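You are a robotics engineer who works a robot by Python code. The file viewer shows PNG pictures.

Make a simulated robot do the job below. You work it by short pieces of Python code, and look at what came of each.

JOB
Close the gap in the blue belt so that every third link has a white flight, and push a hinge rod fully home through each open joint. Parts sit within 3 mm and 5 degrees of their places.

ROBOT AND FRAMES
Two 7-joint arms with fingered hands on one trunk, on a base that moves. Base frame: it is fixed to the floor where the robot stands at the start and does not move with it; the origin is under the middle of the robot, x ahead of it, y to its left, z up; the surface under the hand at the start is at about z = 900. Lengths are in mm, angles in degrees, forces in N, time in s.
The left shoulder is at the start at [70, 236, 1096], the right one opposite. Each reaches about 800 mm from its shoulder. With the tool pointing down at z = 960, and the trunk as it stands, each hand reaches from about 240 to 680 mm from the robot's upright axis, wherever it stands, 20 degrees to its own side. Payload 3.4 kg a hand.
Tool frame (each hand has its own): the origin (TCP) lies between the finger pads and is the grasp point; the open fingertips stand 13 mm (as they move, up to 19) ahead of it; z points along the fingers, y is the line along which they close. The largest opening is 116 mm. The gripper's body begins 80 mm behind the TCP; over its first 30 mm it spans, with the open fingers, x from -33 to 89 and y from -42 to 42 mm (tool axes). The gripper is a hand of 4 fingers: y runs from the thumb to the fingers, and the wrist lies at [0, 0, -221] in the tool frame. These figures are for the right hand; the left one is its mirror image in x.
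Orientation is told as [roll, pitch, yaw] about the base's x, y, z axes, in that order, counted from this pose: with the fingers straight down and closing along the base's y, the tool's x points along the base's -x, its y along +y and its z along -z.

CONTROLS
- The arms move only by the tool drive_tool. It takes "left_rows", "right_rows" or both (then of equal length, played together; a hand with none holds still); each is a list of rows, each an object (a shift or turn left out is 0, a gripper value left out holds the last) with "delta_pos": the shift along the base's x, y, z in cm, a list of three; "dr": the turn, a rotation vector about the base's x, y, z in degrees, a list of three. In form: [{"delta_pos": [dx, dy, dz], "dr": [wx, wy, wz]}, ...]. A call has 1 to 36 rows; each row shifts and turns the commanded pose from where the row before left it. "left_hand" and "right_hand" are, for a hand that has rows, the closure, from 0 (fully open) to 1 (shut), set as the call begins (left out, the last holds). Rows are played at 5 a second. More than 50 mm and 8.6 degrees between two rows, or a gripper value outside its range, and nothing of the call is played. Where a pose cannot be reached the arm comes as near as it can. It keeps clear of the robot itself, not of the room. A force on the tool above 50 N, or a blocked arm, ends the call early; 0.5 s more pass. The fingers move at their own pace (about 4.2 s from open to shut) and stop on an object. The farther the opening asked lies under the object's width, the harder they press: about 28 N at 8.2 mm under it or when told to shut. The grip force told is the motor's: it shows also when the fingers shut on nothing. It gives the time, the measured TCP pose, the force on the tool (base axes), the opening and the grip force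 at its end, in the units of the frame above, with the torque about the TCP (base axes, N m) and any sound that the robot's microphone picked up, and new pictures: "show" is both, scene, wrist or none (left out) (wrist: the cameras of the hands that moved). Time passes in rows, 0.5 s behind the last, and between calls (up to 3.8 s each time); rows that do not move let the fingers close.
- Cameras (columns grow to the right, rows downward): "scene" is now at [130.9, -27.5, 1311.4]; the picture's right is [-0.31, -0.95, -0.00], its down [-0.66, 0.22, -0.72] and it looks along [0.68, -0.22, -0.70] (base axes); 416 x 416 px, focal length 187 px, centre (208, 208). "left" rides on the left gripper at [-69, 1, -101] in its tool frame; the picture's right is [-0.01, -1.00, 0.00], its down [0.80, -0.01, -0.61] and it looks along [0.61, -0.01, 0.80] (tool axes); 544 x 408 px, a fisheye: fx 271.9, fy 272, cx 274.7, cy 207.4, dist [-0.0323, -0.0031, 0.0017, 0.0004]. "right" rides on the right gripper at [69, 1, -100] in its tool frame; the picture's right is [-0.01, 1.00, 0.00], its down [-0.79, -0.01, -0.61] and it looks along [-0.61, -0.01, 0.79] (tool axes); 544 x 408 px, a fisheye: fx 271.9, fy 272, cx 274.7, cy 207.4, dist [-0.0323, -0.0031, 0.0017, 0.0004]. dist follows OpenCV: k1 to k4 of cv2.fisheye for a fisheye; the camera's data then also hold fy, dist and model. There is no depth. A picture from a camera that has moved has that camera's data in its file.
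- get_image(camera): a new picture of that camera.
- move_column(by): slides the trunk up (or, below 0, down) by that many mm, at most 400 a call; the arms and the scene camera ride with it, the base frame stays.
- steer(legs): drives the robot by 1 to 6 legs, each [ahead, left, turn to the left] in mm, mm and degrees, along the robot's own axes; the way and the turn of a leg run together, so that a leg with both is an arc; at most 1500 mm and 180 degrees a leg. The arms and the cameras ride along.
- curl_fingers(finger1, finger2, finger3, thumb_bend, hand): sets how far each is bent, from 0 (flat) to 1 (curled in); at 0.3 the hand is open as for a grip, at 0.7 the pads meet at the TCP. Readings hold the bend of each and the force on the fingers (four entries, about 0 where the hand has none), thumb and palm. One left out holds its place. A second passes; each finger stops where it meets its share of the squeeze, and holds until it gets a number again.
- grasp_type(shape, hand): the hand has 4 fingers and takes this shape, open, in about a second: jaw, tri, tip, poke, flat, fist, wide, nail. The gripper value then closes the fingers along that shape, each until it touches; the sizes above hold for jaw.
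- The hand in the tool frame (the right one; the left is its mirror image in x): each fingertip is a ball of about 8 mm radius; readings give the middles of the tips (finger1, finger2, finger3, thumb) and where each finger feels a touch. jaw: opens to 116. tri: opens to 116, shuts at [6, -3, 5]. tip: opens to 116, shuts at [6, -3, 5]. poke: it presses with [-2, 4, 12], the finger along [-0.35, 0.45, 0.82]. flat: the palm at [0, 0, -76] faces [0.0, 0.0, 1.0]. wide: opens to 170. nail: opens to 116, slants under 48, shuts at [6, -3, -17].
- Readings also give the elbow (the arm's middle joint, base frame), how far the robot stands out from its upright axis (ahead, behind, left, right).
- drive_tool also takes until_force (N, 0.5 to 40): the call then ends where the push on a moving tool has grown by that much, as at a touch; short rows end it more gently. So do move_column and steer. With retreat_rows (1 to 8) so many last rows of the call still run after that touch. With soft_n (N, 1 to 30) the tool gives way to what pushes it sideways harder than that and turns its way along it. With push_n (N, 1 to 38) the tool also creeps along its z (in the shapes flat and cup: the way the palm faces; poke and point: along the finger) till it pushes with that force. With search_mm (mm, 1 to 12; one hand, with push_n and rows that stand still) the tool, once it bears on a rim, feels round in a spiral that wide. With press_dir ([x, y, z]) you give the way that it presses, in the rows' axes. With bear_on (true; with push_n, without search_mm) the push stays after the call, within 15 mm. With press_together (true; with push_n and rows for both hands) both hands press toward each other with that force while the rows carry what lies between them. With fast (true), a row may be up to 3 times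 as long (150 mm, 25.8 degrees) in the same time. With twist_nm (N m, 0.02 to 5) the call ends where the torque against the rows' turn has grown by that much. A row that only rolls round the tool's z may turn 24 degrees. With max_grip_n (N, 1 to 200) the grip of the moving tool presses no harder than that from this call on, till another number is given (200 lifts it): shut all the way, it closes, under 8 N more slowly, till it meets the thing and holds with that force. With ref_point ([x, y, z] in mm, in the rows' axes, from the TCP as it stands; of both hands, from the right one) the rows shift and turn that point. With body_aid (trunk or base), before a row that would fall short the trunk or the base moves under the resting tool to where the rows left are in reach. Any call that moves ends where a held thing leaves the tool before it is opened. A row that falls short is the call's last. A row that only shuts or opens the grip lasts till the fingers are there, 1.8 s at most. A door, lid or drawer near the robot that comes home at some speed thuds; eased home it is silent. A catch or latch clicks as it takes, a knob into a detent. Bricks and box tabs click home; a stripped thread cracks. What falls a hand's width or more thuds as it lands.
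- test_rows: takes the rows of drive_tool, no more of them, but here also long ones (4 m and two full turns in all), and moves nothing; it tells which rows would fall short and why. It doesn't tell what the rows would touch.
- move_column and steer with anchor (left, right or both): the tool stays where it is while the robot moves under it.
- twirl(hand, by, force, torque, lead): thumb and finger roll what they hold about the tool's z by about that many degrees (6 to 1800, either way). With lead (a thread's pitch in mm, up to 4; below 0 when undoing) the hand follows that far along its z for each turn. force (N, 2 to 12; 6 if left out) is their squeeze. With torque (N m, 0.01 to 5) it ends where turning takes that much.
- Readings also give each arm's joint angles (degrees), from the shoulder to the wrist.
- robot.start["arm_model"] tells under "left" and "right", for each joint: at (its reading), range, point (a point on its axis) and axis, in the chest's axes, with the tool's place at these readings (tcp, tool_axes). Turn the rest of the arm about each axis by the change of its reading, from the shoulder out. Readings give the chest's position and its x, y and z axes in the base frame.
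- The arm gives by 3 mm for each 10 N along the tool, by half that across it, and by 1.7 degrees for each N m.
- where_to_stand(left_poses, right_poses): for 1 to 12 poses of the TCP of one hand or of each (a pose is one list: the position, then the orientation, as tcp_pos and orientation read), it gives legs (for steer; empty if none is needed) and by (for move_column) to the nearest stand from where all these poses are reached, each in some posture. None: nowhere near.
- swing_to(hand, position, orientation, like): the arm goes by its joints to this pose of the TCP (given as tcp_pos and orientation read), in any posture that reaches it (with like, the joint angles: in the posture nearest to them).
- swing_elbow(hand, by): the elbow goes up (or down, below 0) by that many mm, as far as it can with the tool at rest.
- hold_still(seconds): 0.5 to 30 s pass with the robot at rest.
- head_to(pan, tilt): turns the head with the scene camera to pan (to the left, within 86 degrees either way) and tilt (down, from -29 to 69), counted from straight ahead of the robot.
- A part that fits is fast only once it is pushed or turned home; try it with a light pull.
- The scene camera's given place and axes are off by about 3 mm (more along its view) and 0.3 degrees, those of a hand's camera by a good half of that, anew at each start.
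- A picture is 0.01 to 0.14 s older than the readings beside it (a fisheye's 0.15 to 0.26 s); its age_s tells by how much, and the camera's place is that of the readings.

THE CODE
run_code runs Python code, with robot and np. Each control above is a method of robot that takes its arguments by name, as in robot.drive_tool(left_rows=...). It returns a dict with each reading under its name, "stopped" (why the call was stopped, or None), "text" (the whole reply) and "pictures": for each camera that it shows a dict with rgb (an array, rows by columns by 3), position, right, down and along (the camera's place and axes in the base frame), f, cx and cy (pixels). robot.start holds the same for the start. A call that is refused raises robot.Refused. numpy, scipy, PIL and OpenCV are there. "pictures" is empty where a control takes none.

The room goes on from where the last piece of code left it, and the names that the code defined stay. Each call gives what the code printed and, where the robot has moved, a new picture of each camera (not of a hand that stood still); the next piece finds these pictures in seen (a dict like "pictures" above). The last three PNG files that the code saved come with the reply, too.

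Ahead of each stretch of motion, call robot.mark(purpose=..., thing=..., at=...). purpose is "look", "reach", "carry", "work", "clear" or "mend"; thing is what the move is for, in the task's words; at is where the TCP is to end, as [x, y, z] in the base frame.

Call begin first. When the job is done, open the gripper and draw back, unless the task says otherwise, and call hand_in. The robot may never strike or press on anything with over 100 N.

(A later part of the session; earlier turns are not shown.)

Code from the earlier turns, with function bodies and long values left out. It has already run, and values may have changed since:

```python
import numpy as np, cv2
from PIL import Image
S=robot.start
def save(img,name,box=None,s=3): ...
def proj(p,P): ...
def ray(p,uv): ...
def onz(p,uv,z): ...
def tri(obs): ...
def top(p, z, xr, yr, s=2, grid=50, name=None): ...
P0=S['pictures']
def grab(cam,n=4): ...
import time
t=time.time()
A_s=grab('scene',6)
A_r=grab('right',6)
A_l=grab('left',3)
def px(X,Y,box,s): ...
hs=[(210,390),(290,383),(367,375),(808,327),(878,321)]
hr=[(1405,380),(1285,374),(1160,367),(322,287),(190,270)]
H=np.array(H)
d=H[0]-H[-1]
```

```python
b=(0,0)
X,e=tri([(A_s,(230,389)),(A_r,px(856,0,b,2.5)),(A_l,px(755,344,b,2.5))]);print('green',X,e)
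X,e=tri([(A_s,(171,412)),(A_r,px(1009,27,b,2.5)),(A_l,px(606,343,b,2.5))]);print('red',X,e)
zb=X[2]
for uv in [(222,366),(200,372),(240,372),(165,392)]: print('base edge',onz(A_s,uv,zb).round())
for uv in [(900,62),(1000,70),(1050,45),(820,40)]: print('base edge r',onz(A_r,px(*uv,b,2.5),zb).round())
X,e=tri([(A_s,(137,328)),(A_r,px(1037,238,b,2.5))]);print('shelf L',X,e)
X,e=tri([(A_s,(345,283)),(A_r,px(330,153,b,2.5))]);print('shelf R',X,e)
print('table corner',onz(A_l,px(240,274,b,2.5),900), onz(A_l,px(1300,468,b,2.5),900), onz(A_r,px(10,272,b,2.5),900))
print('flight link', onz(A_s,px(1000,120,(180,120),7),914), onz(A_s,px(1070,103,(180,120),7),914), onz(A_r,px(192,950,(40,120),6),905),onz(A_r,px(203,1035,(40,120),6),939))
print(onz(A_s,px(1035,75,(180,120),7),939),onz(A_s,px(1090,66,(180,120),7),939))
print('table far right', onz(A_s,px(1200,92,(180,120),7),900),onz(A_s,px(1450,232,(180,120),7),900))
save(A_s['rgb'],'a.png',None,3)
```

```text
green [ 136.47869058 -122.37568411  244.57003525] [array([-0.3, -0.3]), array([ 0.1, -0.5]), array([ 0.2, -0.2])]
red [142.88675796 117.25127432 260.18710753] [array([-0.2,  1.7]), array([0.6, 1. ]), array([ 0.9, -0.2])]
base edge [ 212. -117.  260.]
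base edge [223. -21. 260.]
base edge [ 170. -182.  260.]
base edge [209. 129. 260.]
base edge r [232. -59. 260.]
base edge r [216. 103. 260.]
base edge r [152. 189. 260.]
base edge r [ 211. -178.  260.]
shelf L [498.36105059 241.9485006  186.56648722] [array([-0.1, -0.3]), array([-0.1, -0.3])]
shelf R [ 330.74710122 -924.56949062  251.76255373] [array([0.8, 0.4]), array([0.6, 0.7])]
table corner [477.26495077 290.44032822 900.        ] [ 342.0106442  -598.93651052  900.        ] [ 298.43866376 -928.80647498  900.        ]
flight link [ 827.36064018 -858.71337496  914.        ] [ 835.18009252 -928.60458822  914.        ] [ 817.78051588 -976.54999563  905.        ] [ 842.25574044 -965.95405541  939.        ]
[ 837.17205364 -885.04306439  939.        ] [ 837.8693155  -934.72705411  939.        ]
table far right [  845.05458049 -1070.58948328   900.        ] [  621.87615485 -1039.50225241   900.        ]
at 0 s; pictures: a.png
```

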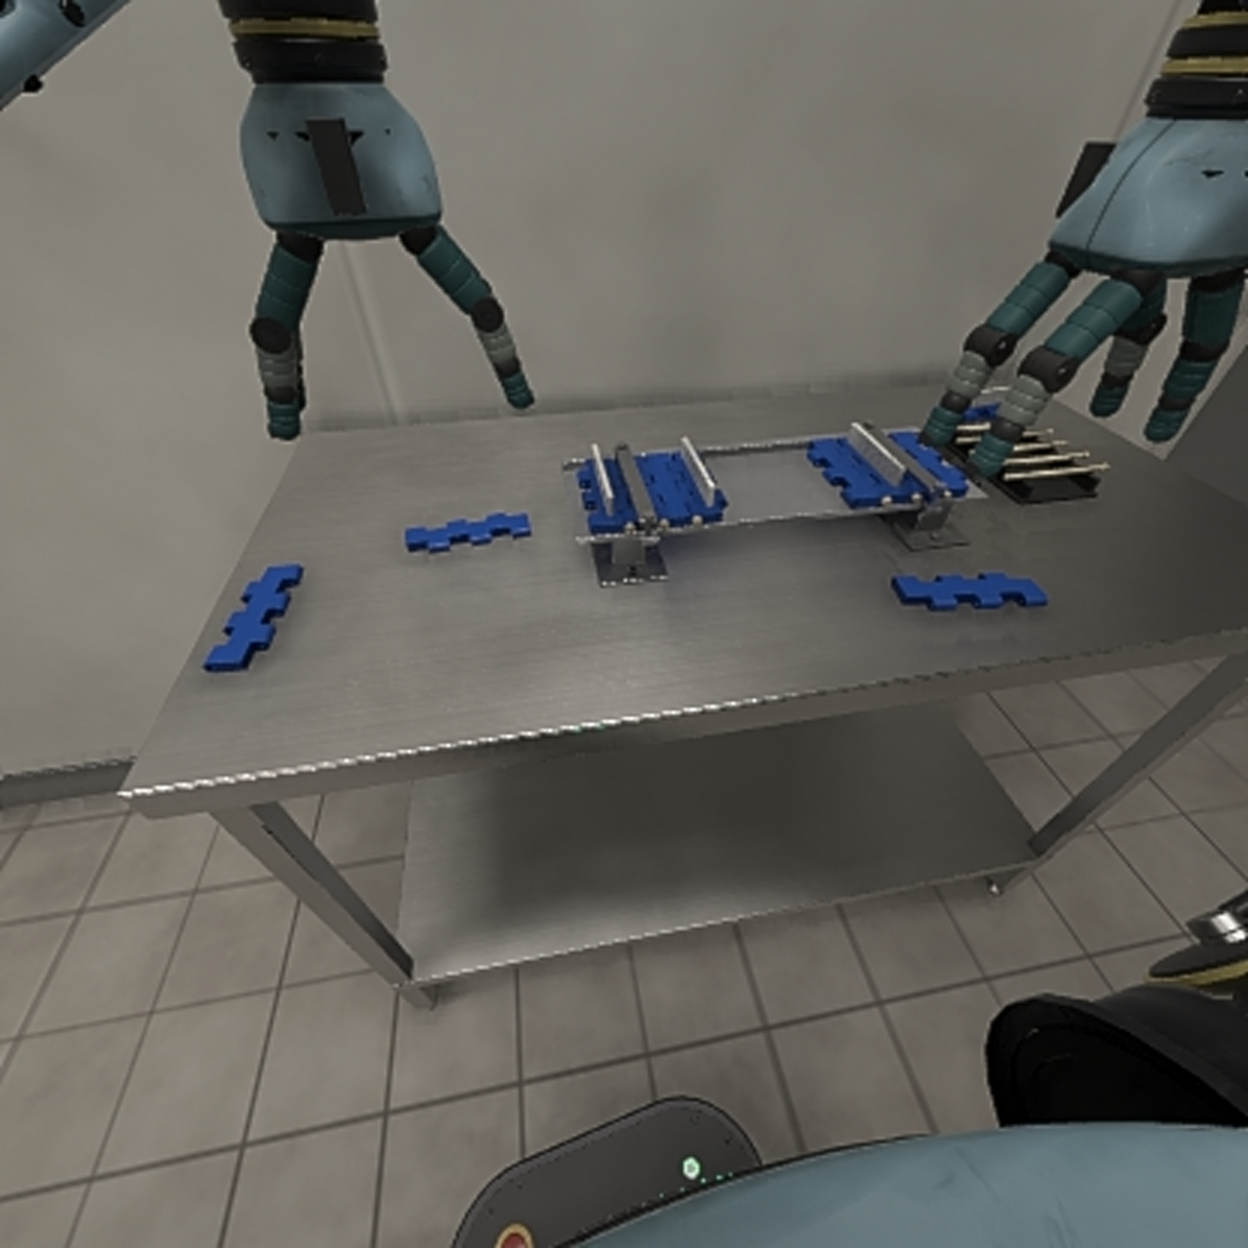

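```python
from scipy.spatial.transform import Rotation as Rot, Slerp
R0=np.diag([-1.,1,-1])
def Rof(o): return Rot.from_euler('xyz',o,degrees=True).as_matrix()@R0
def oof(R): return Rot.from_matrix(R@R0.T).as_euler('xyz',degrees=True)
def Rz(a): return Rot.from_euler('z',a,degrees=True).as_matrix()
TA=-8.35
def UV(u,v,z=0): return Rz(TA)@np.array([u,v,z],float)
def toUV(P): return np.asarray(P,float)@Rz(TA)
last=S
def show(r,h=None):
    global last
    last=r
    print('t',r.get('time_s'),'stopped:',r['stopped'],'| base',r.get('robot x, y, heading'),'chest',r.get('chest position'))
    for k in (['left','right'] if h is None else [h]):
        print(' ',k,r[k+'_tcp_pos'],r[k+'_orientation'],'F',r[k+'_force'],'M',r[k+'_moment'],'w',r[k+'_gripper_width'],'g',r[k+'_grip_force'],'\n    ff',r[k+'_finger forces'],'tips',r[k+'_fingertips'],'\n    q',r[k+'_joint angles'])
    ex=[k for k in r if k not in S]
    for k in ex: print('  ',k,r[k])
def leg_to(x,y,th,cur=None):
    x0,y0,t0=last['robot x, y, heading'] if cur is None else cur
    dt=th-t0; d=Rz(-t0-dt/2)@np.array([x-x0,y-y0,0])/np.sinc(np.radians(dt/2)/np.pi)
    return [float(d[0]),float(d[1]),float(dt)]
top(A_l,255,(-350,350),(-350,350),1.2,name='a.png')
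p=UV(160,100); leg=leg_to(p[0],p[1],TA); print(leg)
robot.mark(purpose='reach',thing='plain blue link',at=[730,-35,912])
r=robot.steer(legs=[leg]); show(r); print(r['text'])
```

```text
[167.31750917260325, 87.98636320000715, -8.35]
t 2.3 stopped: None | base [174.0, 77.2, -8.3] chest [175.6, 74.6, 1095.9]
  left [663.7, -1.5, 1178.3] [0.1, 0.1, -8.4] F [0.4, 0.0, -0.2] M [-0.01, -0.03, -0.05] w 115.8 g 0.0 
    ff [0.0, 0.0, 0.0, 0.0, 0.0, 0.0] tips [[-18.7, 66.0, 6.1], [18.4, 65.8, 4.6], [19.2, -66.5, 4.8], [-18.8, -65.9, 4.8]] 
    q [128.5, -10.4, -99.7, 28.0, -56.3, 115.2, -47.3]
  right [470.9, -336.0, 1166.7] [0.0, 0.0, -8.3] F [0.4, 1.3, 0.1] M [-0.04, -0.01, 0.04] w 116.0 g 0.0 
    ff [0.0, 0.0, 0.1, 0.0, 0.0, 0.1] tips [[18.7, 66.3, 5.3], [-19.0, 65.8, 5.5], [-18.9, -65.7, 5.0], [18.4, -65.2, 5.2]] 
    q [8.6, 133.4, 16.0, 97.4, -42.1, 104.6, 106.9]
time_s: 2.3
left_tcp_pos: [663.7, -1.5, 1178.3]
left_orientation: [0.1, 0.1, -8.4]
left_force: [0.4, 0.0, -0.2]
left_moment: [-0.01, -0.03, -0.05]
left_gripper_width: 115.8
left_grip_force: 0.0
left_shape: jaw
left_bend: [0.3, 0.3, 0.3, 0.3]
left_finger forces: [0.0, 0.0, 0.0, 0.0, 0.0, 0.0]
left_fingertips: [[-18.7, 66.0, 6.1], [18.4, 65.8, 4.6], [19.2, -66.5, 4.8], [-18.8, -65.9, 4.8]]
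left_joint angles: [128.5, -10.4, -99.7, 28.0, -56.3, 115.2, -47.3]
left_elbow: [474.4, 192.8, 1256.9]
right_tcp_pos: [470.9, -336.0, 1166.7]
right_orientation: [0.0, 0.0, -8.3]
right_force: [0.4, 1.3, 0.1]
right_moment: [-0.04, -0.01, 0.04]
right_gripper_width: 116.0
right_grip_force: 0.0
right_shape: jaw
right_bend: [0.3, 0.3, 0.3, 0.3]
right_finger forces: [0.0, 0.0, 0.1, 0.0, 0.0, 0.1]
right_fingertips: [[18.7, 66.3, 5.3], [-19.0, 65.8, 5.5], [-18.9, -65.7, 5.0], [18.4, -65.2, 5.2]]
right_joint angles: [8.6, 133.4, 16.0, 97.4, -42.1, 104.6, 106.9]
right_elbow: [179.5, -359.6, 1291.1]
trunk travel left (down, up): [-602.0, 338.0]
robot x, y, heading: [174.0, 77.2, -8.3]
stands out: [590.0, 263.0, 296.0, 505.0]
chest position: [175.6, 74.6, 1095.9]
chest axes: [[0.9896, -0.1441, -0.0017], [0.1441, 0.9896, 0.0017], [0.0014, -0.002, 1.0]]
head pan, tilt: [-18.2, 44.0]
at 2 s; pictures: scene, right, left, a.png
```

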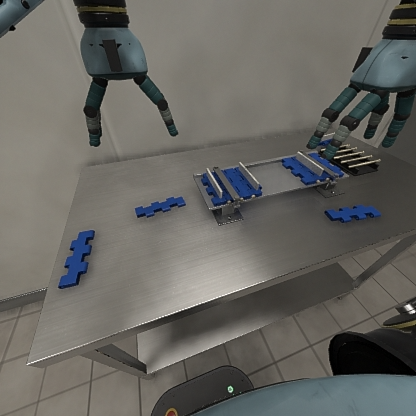

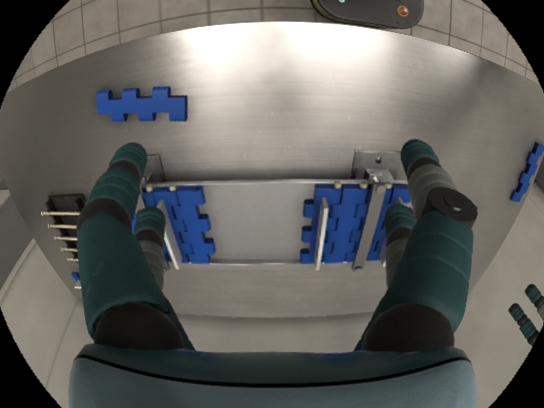

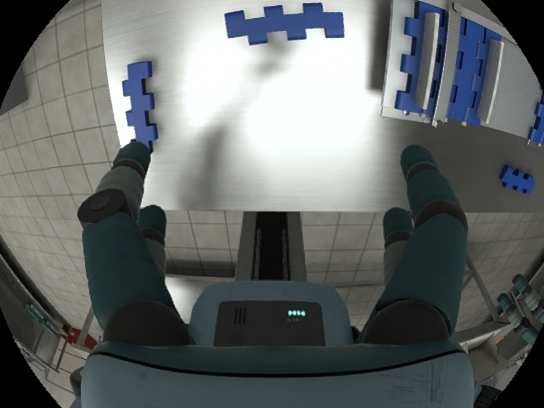

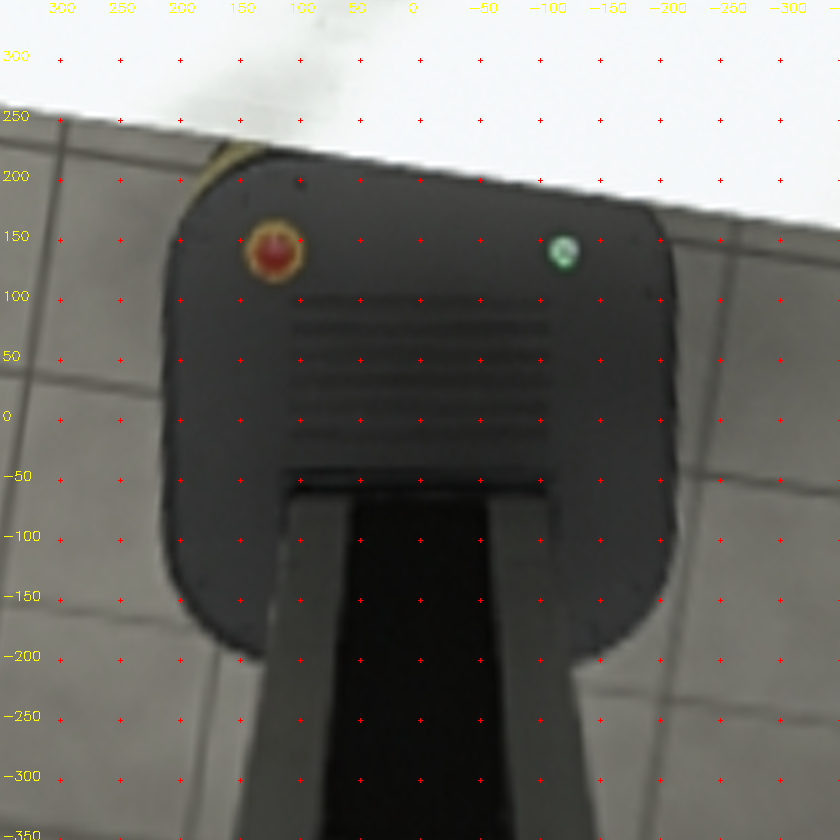

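```python
B_s=grab('scene',4); B_r=grab('right',4); B_l=grab('left',4)
def topUV(p,z,ur,vr,s=3,grid=20,name=None):
    us=np.arange(ur[1],ur[0],-1/s); vs=np.arange(vr[1],vr[0],-1/s)
    U,V=np.meshgrid(us,vs,indexing='ij')
    uv=proj(p,np.stack([U,V,np.full_like(U,z)],-1)@Rz(TA).T).astype(np.float32)
    im=cv2.remap(np.ascontiguousarray(p['rgb']),uv[...,0],uv[...,1],cv2.INTER_CUBIC)
    if grid:
        for x in range(int(np.ceil(ur[0]/grid)*grid),int(ur[1]),grid):
            r=int((ur[1]-x)*s); cv2.putText(im,str(x),(2,r),0,0.45,(255,255,0),1)
            for y in range(int(np.ceil(vr[0]/grid)*grid),int(vr[1]),grid):
                c=int((vr[1]-y)*s); cv2.drawMarker(im,(c,r),(255,0,0),0,5,1)
        for y in range(int(np.ceil(vr[0]/grid)*grid),int(vr[1]),grid):
            c=int((vr[1]-y)*s); cv2.putText(im,str(y),(c-12,12),0,0.45,(255,255,0),1)
    if name: Image.fromarray(im).save(name)
    return im
topUV(B_l,914,(540,820),(-20,380),3.5,name='a.png')
save(B_l['rgb'],'b.png',(370,0,544,150),8)
save(B_r['rgb'],'c.png',(135,160,410,285),5.5)
```

```text
at 2 s; pictures: a.png, b.png, c.png
```

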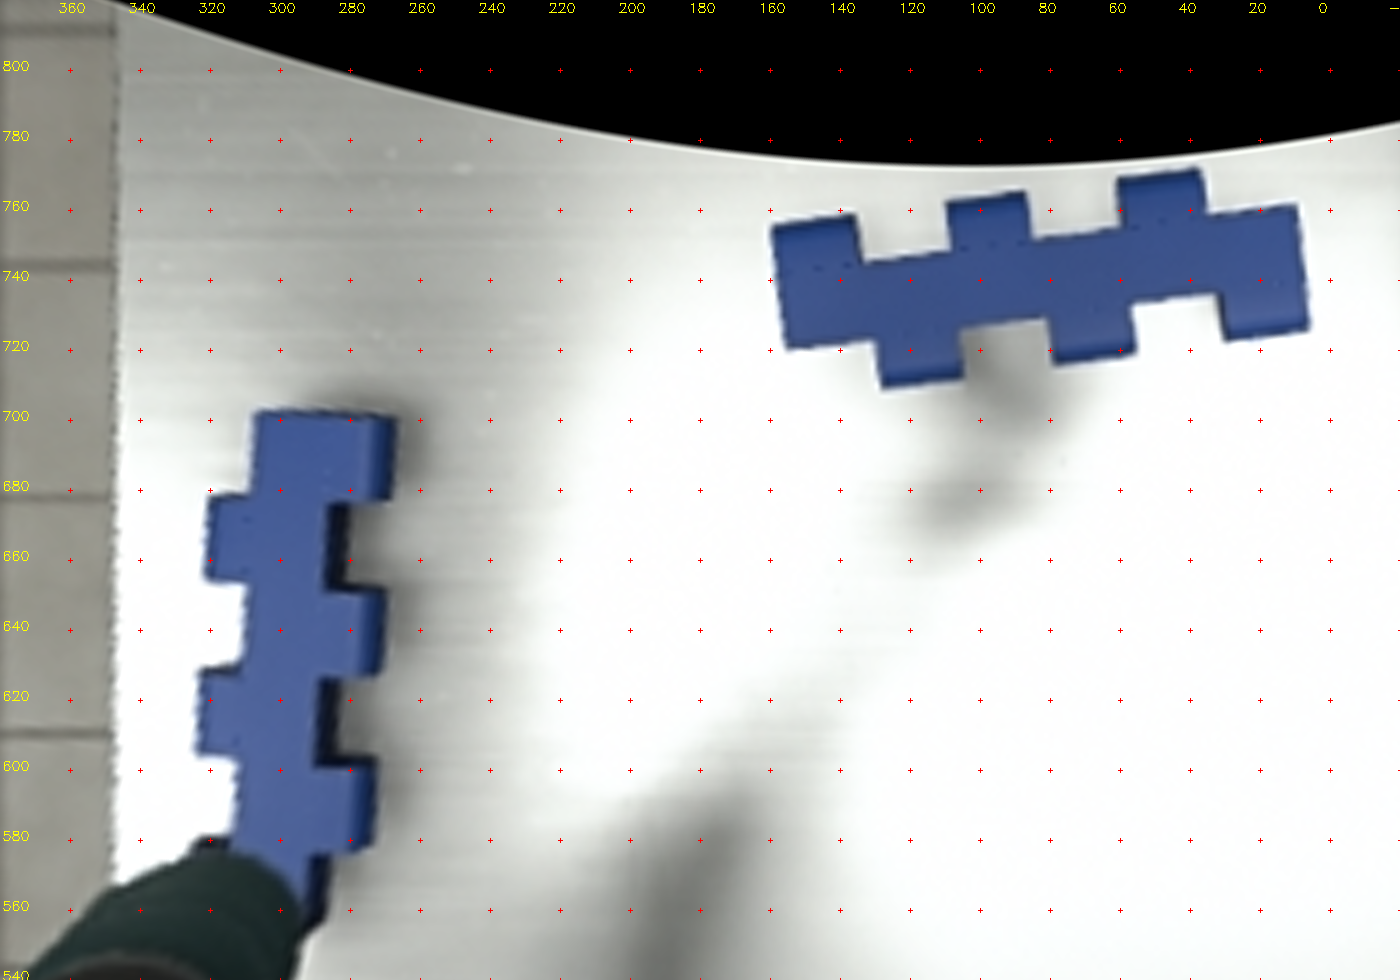

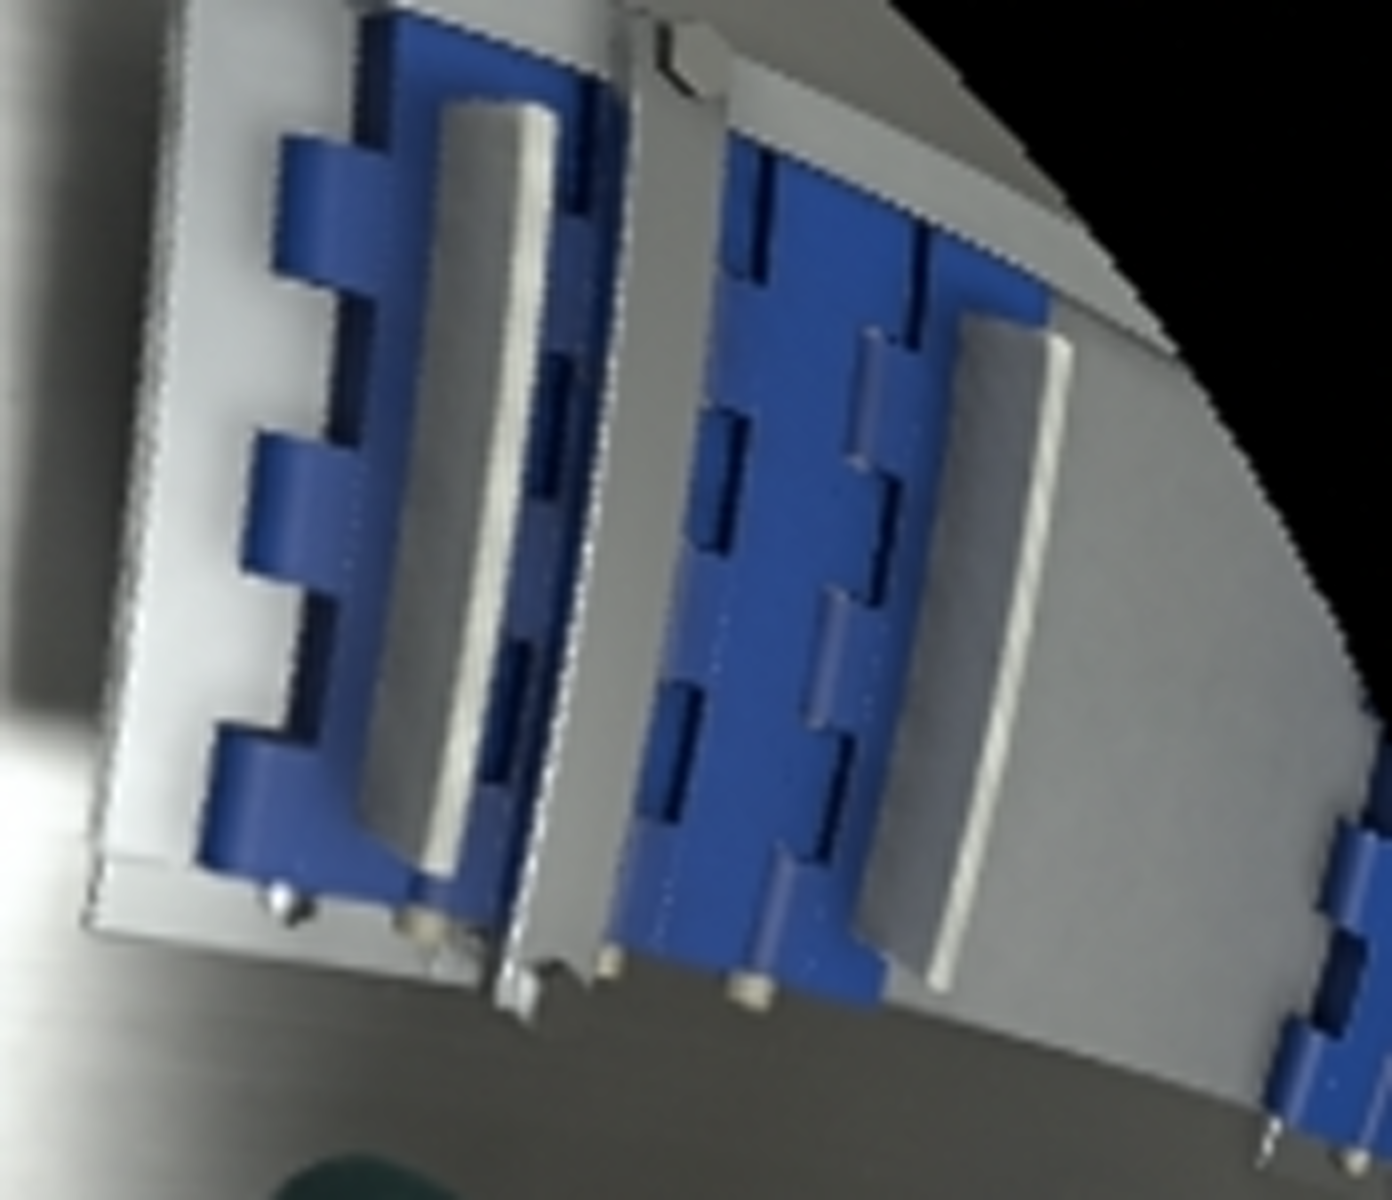

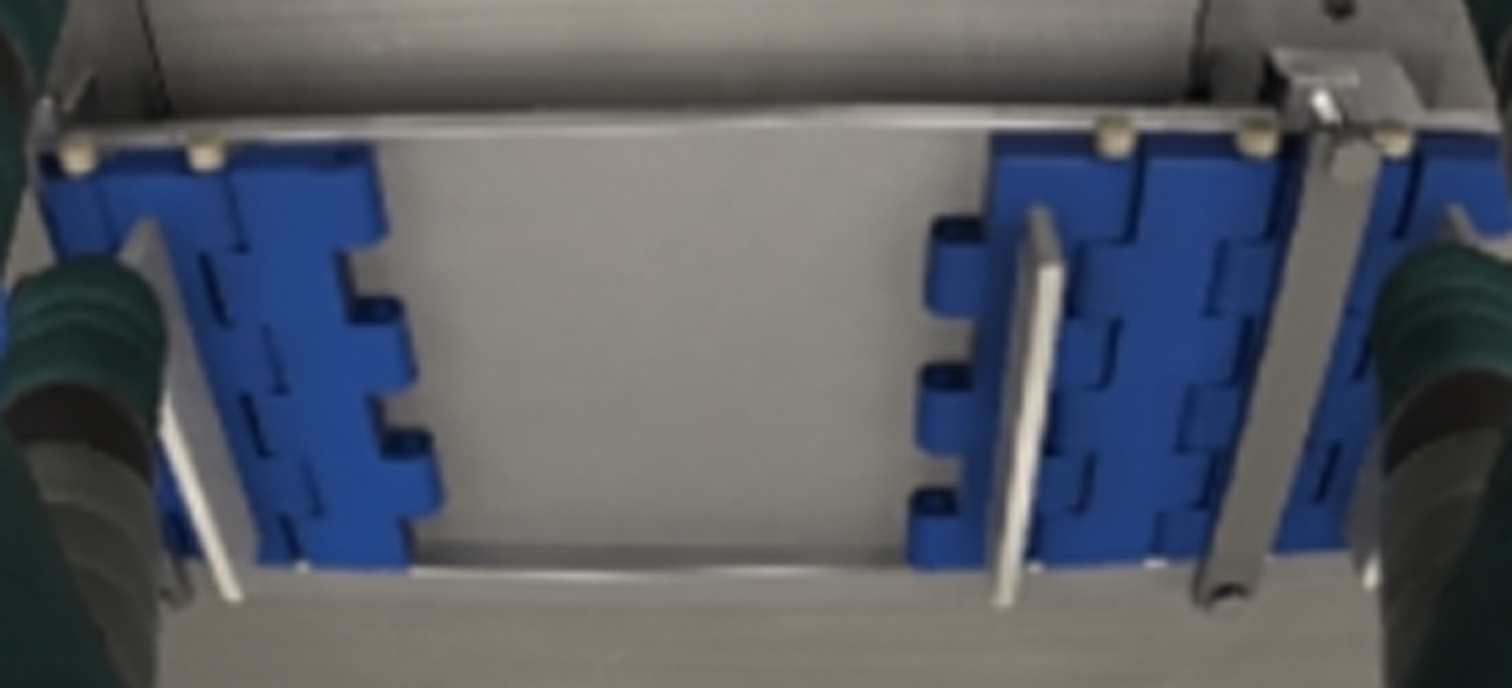

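```python
from scipy.optimize import least_squares
from scipy.ndimage import map_coordinates, gaussian_filter
SH=dict(L=150.,P=38.,r=6.,b=11.5,c=0.5)
def link_pieces(sh):
    L,P,r,b,c=[sh[k] for k in 'LPrbc']; w=L/6; out=[]
    for i in range(6):
        s0=-L/2+i*w; s1=s0+w; sg=1 if i%2==0 else -1
        out.append(np.array([[s,t,z] for s in (s0,s1) for t in (-b,b) for z in (-r,r)]))
        a=np.linspace(-np.pi/2,np.pi/2,9)
        prof=[(0,-r),(0,r)]+[(P/2+r*np.cos(x),r*np.sin(x)) for x in a]
        out.append(np.array([[s,sg*t,z] for s in (s0+c,s1-c) for t,z in prof]))
    return out
def link_samples(sh,cam):
    # points and tangents in link frame; cam = camera place in link frame
    L,P,r,b,c=[sh[k] for k in 'LPrbc']; w=L/6; Q=[];T=[]
    for i in range(6):
        s0=-L/2+i*w; sg=1 if i%2==0 else -1
        d=np.array([cam[1]-sg*P/2,cam[2]]); D=np.linalg.norm(d); a0=np.arctan2(d[1],d[0]); da=np.arccos(min(r/D,1))
        for f in np.linspace(.15,.85,6):
            s=s0+f*w
            for z in (-r,r): Q.append([s,-sg*b,z]);T.append([1,0,0])
            aa=max((a0+da,a0-da),key=lambda a:sg*np.cos(a))
            Q.append([s,sg*P/2+r*np.cos(aa),r*np.sin(aa)]);T.append([1,0,0])
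        for s in (s0+c,s0+w-c):
            for z in (-r,r):
                for f in (.35,.65,.95): Q.append([s,sg*(b+f*(P/2-b)),z]);T.append([0,1,0])
            for a in (-65,-40,40,65):
                a=np.radians(a); Q.append([s,sg*(P/2+r*np.cos(a)),r*np.sin(a)]);T.append([0,-sg*np.sin(a),np.cos(a)])
    for s in (-L/2,L/2):
        for z in (-r,r):
            for f in np.linspace(-.8,.8,8): Q.append([s,f*b,z]);T.append([0,1,0])
    return np.array(Q,float),np.array(T,float)
def flight_pieces():
    return [np.array([[s,t,z] for s in (a,a+21.7) for t in (-3.5,3.5) for z in (5,38)]) for a in np.arange(-65,64,21.7)]
def PoseUV(x):  # u,v,z,yaw,(roll,pitch) in table frame -> R,t in base
    x=list(x)+[0]*(6-len(x))
    return Rz(TA)@Rot.from_euler('xyz',[x[4],x[5],x[3]],degrees=True).as_matrix(), UV(*x[:3])
def mask_of(p,items,k=3):
    h,w=p['rgb'].shape[:2]; m=np.zeros((h*k,w*k),np.uint8)
    for (R,t),pcs in items:
        for pc in pcs:
            uv=(proj(p,pc@R.T+t)+.5)*k-.5
            cv2.fillConvexPoly(m,cv2.convexHull(np.round(np.clip(uv,-5000,5000)*16).astype(np.int32)),1,shift=4)
    return lambda uv: map_coordinates(m,[(uv[...,1]+.5)*k-.5,(uv[...,0]+.5)*k-.5],order=0)
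def samp(im,uv,order=1): return map_coordinates(im,[uv[...,1],uv[...,0]],order=order,mode='nearest')
def measure(p,poses,sh,rng=3,flights=(),use=None):
    im=p['rgb'].astype(float); h,w=im.shape[:2]
    M=mask_of(p,[(q,link_pieces(sh)) for q in poses]); F=mask_of(p,[(poses[i],flight_pieces()) for i in flights])
    out=[]
    for j,(R,t) in enumerate(poses):
        if use is not None and j not in use: continue
        cam=R.T@(p['position']-t); Q,T=link_samples(sh,cam)
        a=proj(p,Q@R.T+t); b=proj(p,(Q+.1*T)@R.T+t); d=b-a; d/=np.linalg.norm(d,axis=1)[:,None]; n=np.stack([-d[:,1],d[:,0]],1)
        n=np.where((M(a+n)>0)[:,None],-n,n)
        ok=(M(a-n)>0)&(M(a+.7*n)==0)&(M(a+2.5*n)==0)&(M(a+n+1.2*d)==0)&(M(a+n-1.2*d)==0)&(F(a+2*n)==0)&(F(a-2*n)==0)&(a[:,0]>3)&(a[:,0]<w-4)&(a[:,1]>2)&(a[:,1]<h-4)
        ts=np.arange(-rng-1,rng+1.01,.25)
        pr=samp(im[...,0],a[:,None]+ts[None,:,None]*n[:,None],3); g=pr[:,4:]-pr[:,:-4]; tg=ts[2:-2]
        for i in np.where(ok)[0]:
            k=np.argmax(g[i])
            if k<2 or k>len(tg)-3 or g[i,k]<8: continue
            sl=slice(max(k-5,0),k+6); ww=np.clip(g[i,sl]-.4*g[i,k],0,None); o=(ww*tg[sl]).sum()/ww.sum()
            e=a[i]+o*n[i]
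            ci=np.array([samp(im[...,c],(e-2*n[i])[None])[0] for c in range(3)]); co=np.array([samp(im[...,c],(e+2.5*n[i])[None])[0] for c in range(3)])
            if ci[2]<ci[1]+8 or co[0]<.8*co[2] or co[0]<45: continue
            out.append((j,i,e,n[i]))
    return out
def fit(pics,posef,x0,shf=None,flights=(),use=None,rngs=(5,3,2),prior=None,verbose=True):
    # posef(x,k)-> list of poses for picture k
    x=np.array(x0,float); xi=x.copy()
    if shf is None: shf=lambda x:SH
    for rng in rngs:
        ms=[measure(p,posef(x,k),shf(x),rng,flights,use) for k,p in enumerate(pics)]
        def res(x):
            o=[]
            for k,(p,m) in enumerate(zip(pics,ms)):
                ps=posef(x,k)
                for j in sorted(set(a[0] for a in m)):
                    R,t=ps[j]; Q,T=link_samples(shf(x),R.T@(p['position']-t)); mm=[a for a in m if a[0]==j]
                    uv=proj(p,Q[[a[1] for a in mm]]@R.T+t)
                    o.append(((uv-np.array([a[2] for a in mm]))*np.array([a[3] for a in mm])).sum(1))
            if prior is not None: o.append((x-xi)/np.array(prior)*.3)
            return np.concatenate(o)
        s=least_squares(res,x,loss='soft_l1',f_scale=.3,diff_step=None,x_scale=1.); x=s.x
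    sd=np.sqrt(np.diag(np.linalg.pinv(s.jac.T@s.jac)))*np.std(s.fun)
    if verbose: print('fit',x.round(2),'sd',sd.round(2),'n',[len(m) for m in ms],'rms %.2f'%np.std(s.fun))
    fit.ms=ms
    return x
def overlay(p,poses,name,box=None,s=5,ms=None,pts=None):
    if box is None:
        uv=np.concatenate([proj(p,np.concatenate(link_pieces(SH))@R.T+t) for R,t in poses]); h,w=p['rgb'].shape[:2]
        box=(int(max(uv[:,0].min()-12,0)),int(max(uv[:,1].min()-12,0)),int(min(uv[:,0].max()+12,w)),int(min(uv[:,1].max()+12,h)))
        s=max(2,int(min(1400/(box[2]-box[0]),1000/(box[3]-box[1]),8)))
    im=cv2.resize(p['rgb'][box[1]:box[3],box[0]:box[2]],None,fx=s,fy=s,interpolation=cv2.INTER_CUBIC)
    f=lambda uv:(uv-np.array(box[:2])+.5)*s-.5
    for R,t in poses:
        m=np.zeros(im.shape[:2],np.uint8)
        for pc in link_pieces(SH): cv2.fillConvexPoly(m,cv2.convexHull(np.round(f(proj(p,pc@R.T+t))).astype(np.int32)),1)
        cv2.drawContours(im,cv2.findContours(m,cv2.RETR_LIST,cv2.CHAIN_APPROX_NONE)[0],-1,(255,255,0),1)
    for a in (ms or []): cv2.circle(im,tuple(np.round(f(a[2])).astype(int)),2,(255,0,0),-1)
    for P in (pts if pts is not None else []): cv2.drawMarker(im,tuple(np.round(f(proj(p,P))).astype(int)),(0,255,0),0,9,1)
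    Image.fromarray(im).save(name)
np.set_printoptions(suppress=True,linewidth=200)
xB=fit([B_l],lambda x,k:[PoseUV([x[0],x[1],906,x[2]])],[741,82,97.5])
xA=fit([B_l],lambda x,k:[PoseUV([x[0],x[1],906,x[2]])],[627,299,-3])
xC=fit([B_r],lambda x,k:[PoseUV([x[0],x[1],906,x[2]])],[533,-466,85],rngs=(7,4,2))
fit([A_r],lambda x,k:[PoseUV([x[0],x[1],906,x[2]])],xC)
for q in (xA,xB,xC):
    fit([B_s],lambda x,k:[PoseUV([x[0],x[1],906,x[2]])],q); fit([A_s],lambda x,k:[PoseUV([x[0],x[1],906,x[2]])],q)
shf=lambda x:dict(zip('LPrbc',x[-5:]))
pf=lambda x,k:[PoseUV([x[0],x[1],900+x[-3],x[2]]),PoseUV([x[3],x[4],900+x[-3],x[5]])] if k==0 else [PoseUV([x[6],x[7],900+x[-3],x[8]])]
x=fit([B_l,B_r],pf,list(xA)+list(xB)+list(xC)+list(SH.values()),shf)
overlay(B_l,pf(x,0),'a.png',ms=fit.ms[0]); overlay(B_r,pf(x,1),'b.png',ms=fit.ms[1])
```

```text
fit [741.01  82.73  97.71] sd [0.08 0.08 0.09] n [200] rms 0.36
fit [626.89 301.02  -2.98] sd [0.12 0.12 0.16] n [109] rms 0.36
fit [ 527.24 -463.01   83.13] sd [0.11 0.11 0.13] n [131] rms 0.36
fit [ 530.4  -461.69   82.89] sd [0.14 0.12 0.18] n [112] rms 0.36
fit [628.54 299.94  -3.23] sd [0.09 0.07 0.08] n [125] rms 0.19
fit [628.2  300.41  -3.14] sd [0.12 0.08 0.09] n [111] rms 0.15
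fit [743.05  84.01  97.92] sd [0.11 0.08 0.13] n [129] rms 0.17
fit [742.43  84.88  97.79] sd [0.18 0.11 0.2 ] n [112] rms 0.18
fit [ 532.14 -461.28   83.02] sd [0.13 0.16 0.15] n [110] rms 0.21
fit [ 532.98 -459.86   83.25] sd [0.12 0.13 0.15] n [123] rms 0.18
fit [ 626.62  301.17   -3.06  740.98   82.67   97.75  527.12 -463.25   83.25  151.5    40.23    5.97   11.54    0.46] sd [0.07 0.08 0.07 0.04 0.03 0.04 0.05 0.08 0.05 0.11 0.24 0.1  0.04 0.03] n [308, 133] rms 0.20
at 2 s; pictures: a.png, b.png
```

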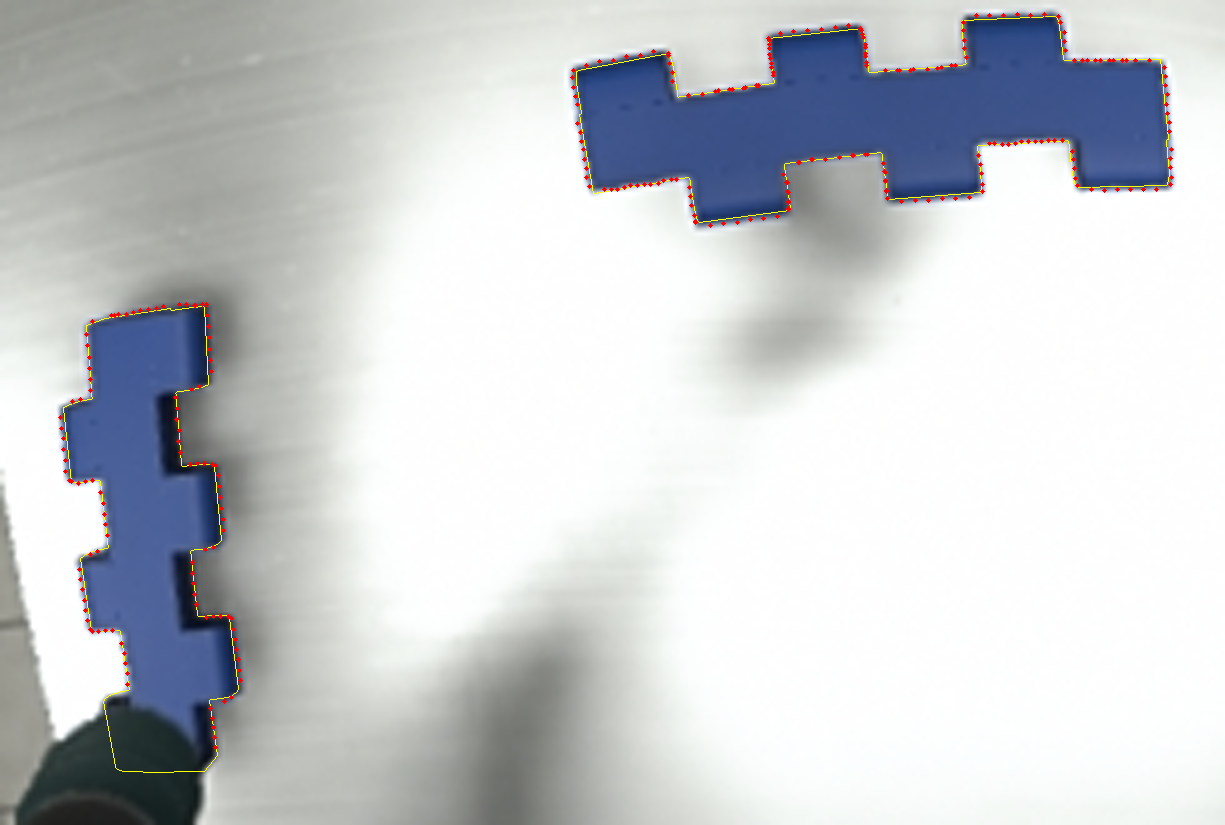

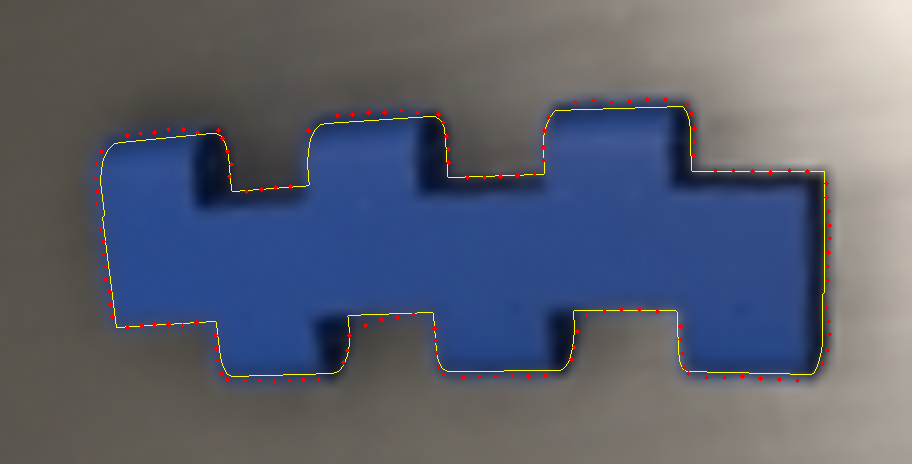

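```python
SH.update(L=150.5,P=38.1,r=7.,b=11.3,c=0.5)
def belt_poses(x,idx=(-4,-3,-2,-1,4,5,6,7),P=38.1):
    R,t=PoseUV(x)
    return [(R,t+R@np.array([0,(1.5-i)*P,0])) for i in idx]
for p,n in ((B_r,'a.png'),(A_r,None),(B_s,'b.png'),(A_s,None),(B_l,'c.png')):
    x=fit([p],lambda x,k:belt_poses(x),[722,-294,958,0],flights=(0,3,5),use=(0,2,3,4) if p is B_l else (2,3,4),rngs=(6,4,3,2))
    if n: overlay(p,belt_poses(x),n,ms=fit.ms[0])
x=fit([A_r,B_r],lambda x,k:belt_poses(x[:4],P=x[4]),[722,-294,958,0,38.1],flights=(0,3,5),use=(2,3,4),rngs=(6,4,3,2))
```

```text
fit [ 716.23 -294.81  960.82    0.13] sd [0.17 0.06 0.2  0.03] n [155] rms 0.22
fit [ 718.43 -294.76  960.57    0.13] sd [0.3  0.08 0.26 0.04] n [137] rms 0.20
fit [ 728.61 -299.95  951.87    0.33] sd [1.09 1.15 0.93 0.1 ] n [91] rms 0.25
fit [ 726.74 -294.42  954.08    0.2 ] sd [1.44 0.88 0.89 0.11] n [95] rms 0.19
fit [ 719.09 -294.15  959.98    0.07] sd [0.11 0.14 0.22 0.03] n [154] rms 0.30
fit [ 716.43 -294.86  961.07    0.13   38.21] sd [0.27 0.07 0.3  0.05 0.04] n [135, 155] rms 0.38
at 2 s; pictures: a.png, b.png, c.png
```

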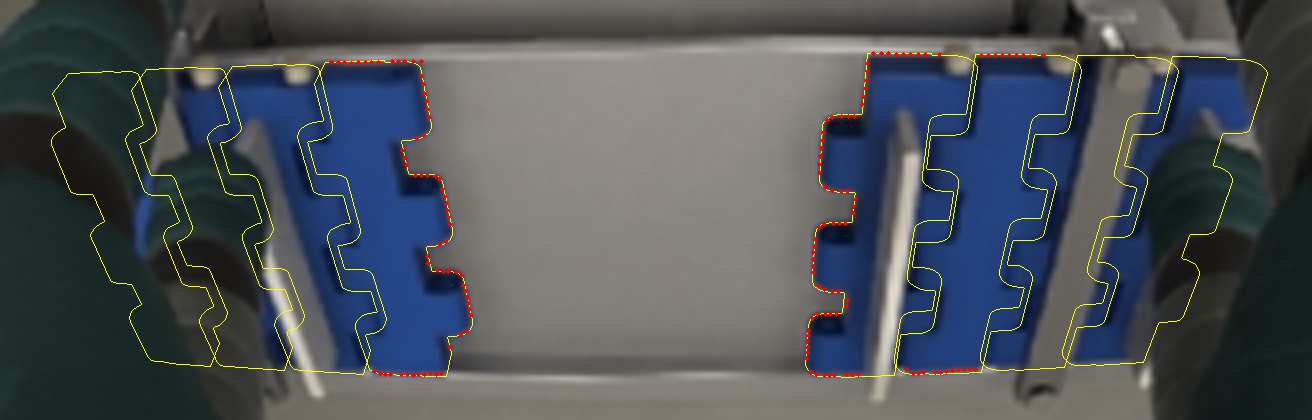

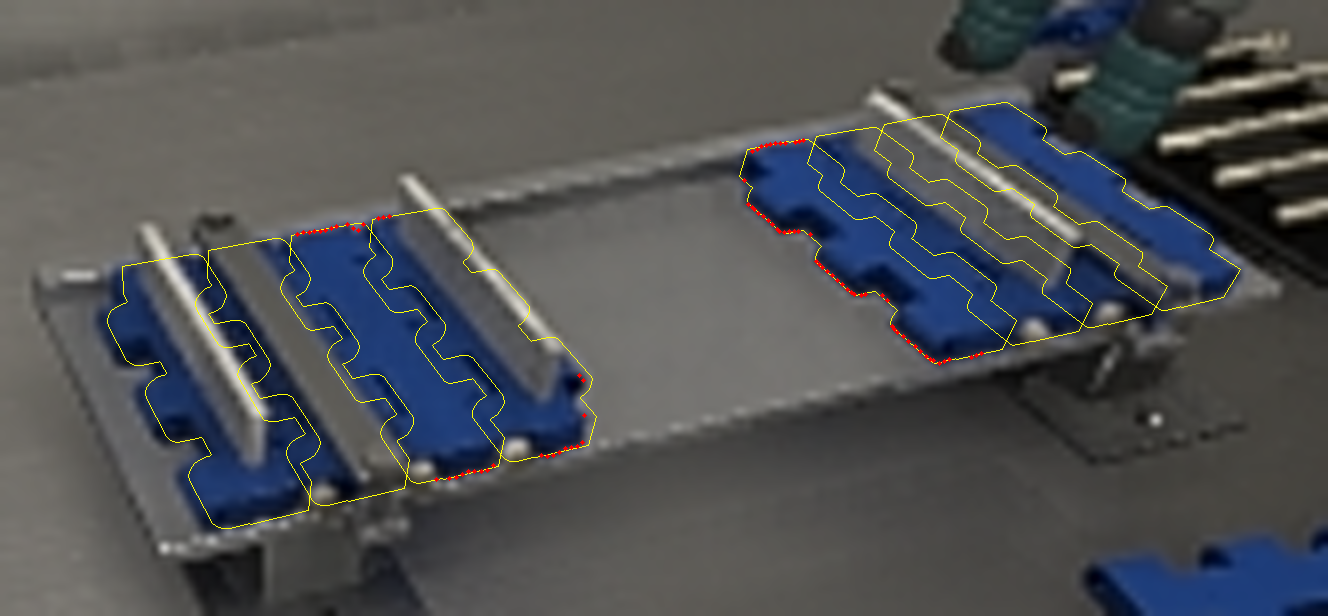

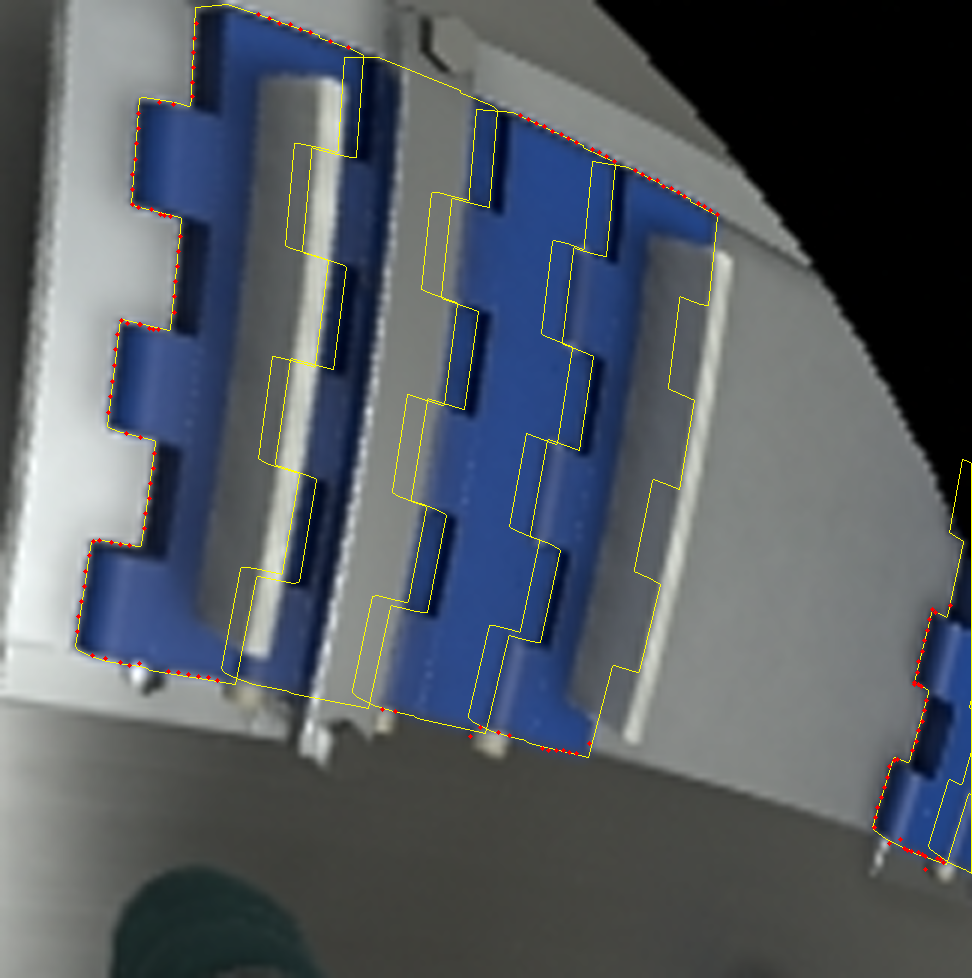

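```python
robot.mark(purpose='reach',thing='plain blue link',at=[725,-38,914])
r=robot.grasp_type(shape='tip',hand='right'); show(r,'right'); print(r['right_bend'])
```

```text
t 3.2 stopped: None | base [174.0, 77.2, -8.3] chest [176.0, 74.9, 1094.9]
  right [470.7, -336.1, 1165.3] [0.0, 0.0, -8.3] F [-0.1, 0.5, -0.1] M [0.0, -0.01, -0.04] w 116.0 g 0.1 
    ff [0.0, 0.0, 0.1, 0.0, 0.1, 0.0] tips [[18.7, 66.3, 5.3], [-19.0, 65.8, 5.5], [-18.9, -65.7, 5.0], [18.4, -65.2, 5.2]] 
    q [8.6, 133.4, 16.0, 97.4, -42.1, 104.5, 106.9]
[0.3, 0.3, 0.3, 0.3]
at 3 s; pictures: scene
```

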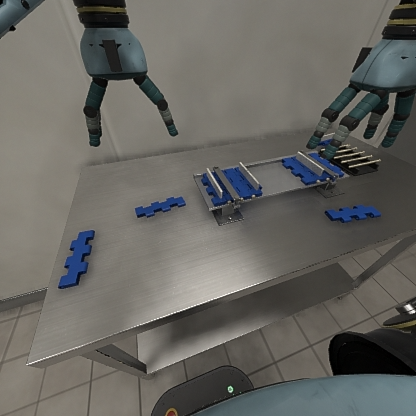

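```python
from scipy.interpolate import PchipInterpolator
def cur(h): return np.array(last[h+'_tcp_pos'],float),Rof(last[h+'_orientation'])
def rv(Ra,Rb): return Rot.from_matrix(Rb@Ra.T).as_rotvec(degrees=True)
def path(start,wps,n=None,v=35.,w=7.,ease=True,smooth=0.):
    # start,wps: (pos,R). corners are rounded by 'smooth' mm
    P=[start[0]]+[np.array(a,float) for a,_ in wps]; Rs=[start[1]]+[b for _,b in wps]
    c=np.array([max(np.linalg.norm(P[i+1]-P[i])/v,np.linalg.norm(rv(Rs[i],Rs[i+1]))/w,1e-3) for i in range(len(wps))])
    T=np.r_[0,np.cumsum(c)]; N=400; tt=np.linspace(0,T[-1],N)
    PP=np.stack([np.interp(tt,T,[p[k] for p in P]) for k in range(3)],1)
    if smooth>0 and len(wps)>1:
        sg=smooth/v/T[-1]*N; m=N-1
        ext=np.concatenate([2*PP[0]-PP[m:0:-1],PP,2*PP[-1]-PP[-2::-1]]); PP=gaussian_filter(ext,(sg,0))[m:m+N]
    if n is None: n=int(np.ceil(T[-1]+(2 if ease and T[-1]>1 else 0)))
    sp=np.ones(n)
    if ease and n>=3: sp=np.minimum(1,np.minimum(np.arange(1,n+1),np.arange(n,0,-1))/3.)
    u=np.clip(np.cumsum(sp)/sp.sum()*T[-1],0,T[-1]); sl=Slerp(T,Rot.from_matrix(np.array(Rs)))
    rows=[];pp,Rp=start
    for a in u:
        p=np.array([np.interp(a,tt,PP[:,k]) for k in range(3)]); R=sl(a).as_matrix()
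        rows.append({'delta_pos':((p-pp)/10).tolist(),'dr':rv(Rp,R).tolist()}); pp,Rp=p,R
    return rows
def Ryaw(a): return Rof([0,0,a])
RB,tB=PoseUV([741.5,83.3,907,97.8]); gB=tB+RB@np.array([-12.5,20,0]); print(gB)
RA,tA=PoseUV([627,301,907,-3.05]); gA=tA+RA@np.array([-12.5,20,0]); print(gA)
tr=(gB+np.array([-5,0,95]),Ryaw(TA+7.8)); tl=(gA+np.array([0,5,120]),Ryaw(TA-3.05+90))
rr=path(cur('right'),[(tr[0]+np.array([-50,-50,70]),tr[1]),tr],n=18,smooth=30); rl=path(cur('left'),[tl],n=16)+[{}]*2
print(robot.test_rows(left_rows=rl,right_rows=rr)['text'])
```

```text
[725.61741353 -37.57085302 907.        ]
[655.76432529 228.83263787 907.        ]
right hand would fall short: row 11, 12, 13, 14, 15, 16, 17, 18 (row 11: joint 2 at its end (1 is at the shoulder); short by 10.0 mm and 0.0 degrees; the last pose is in reach with the trunk moved by 100.0 mm; with body_aid the robot looks for a place from which the rows are in reach)
left fingertips at the last pose, as now bent (base frame): [[593.0, 267.0, 1023.0], [585.0, 230.0, 1023.0], [714.0, 204.0, 1023.0], [722.0, 241.0, 1023.0]]
right fingertips at the last pose, as now bent (base frame): [[700.0, 30.0, 998.0], [738.0, 30.0, 998.0], [737.0, -102.0, 998.0], [699.0, -102.0, 998.0]]
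at 3 s; pictures: scene
```

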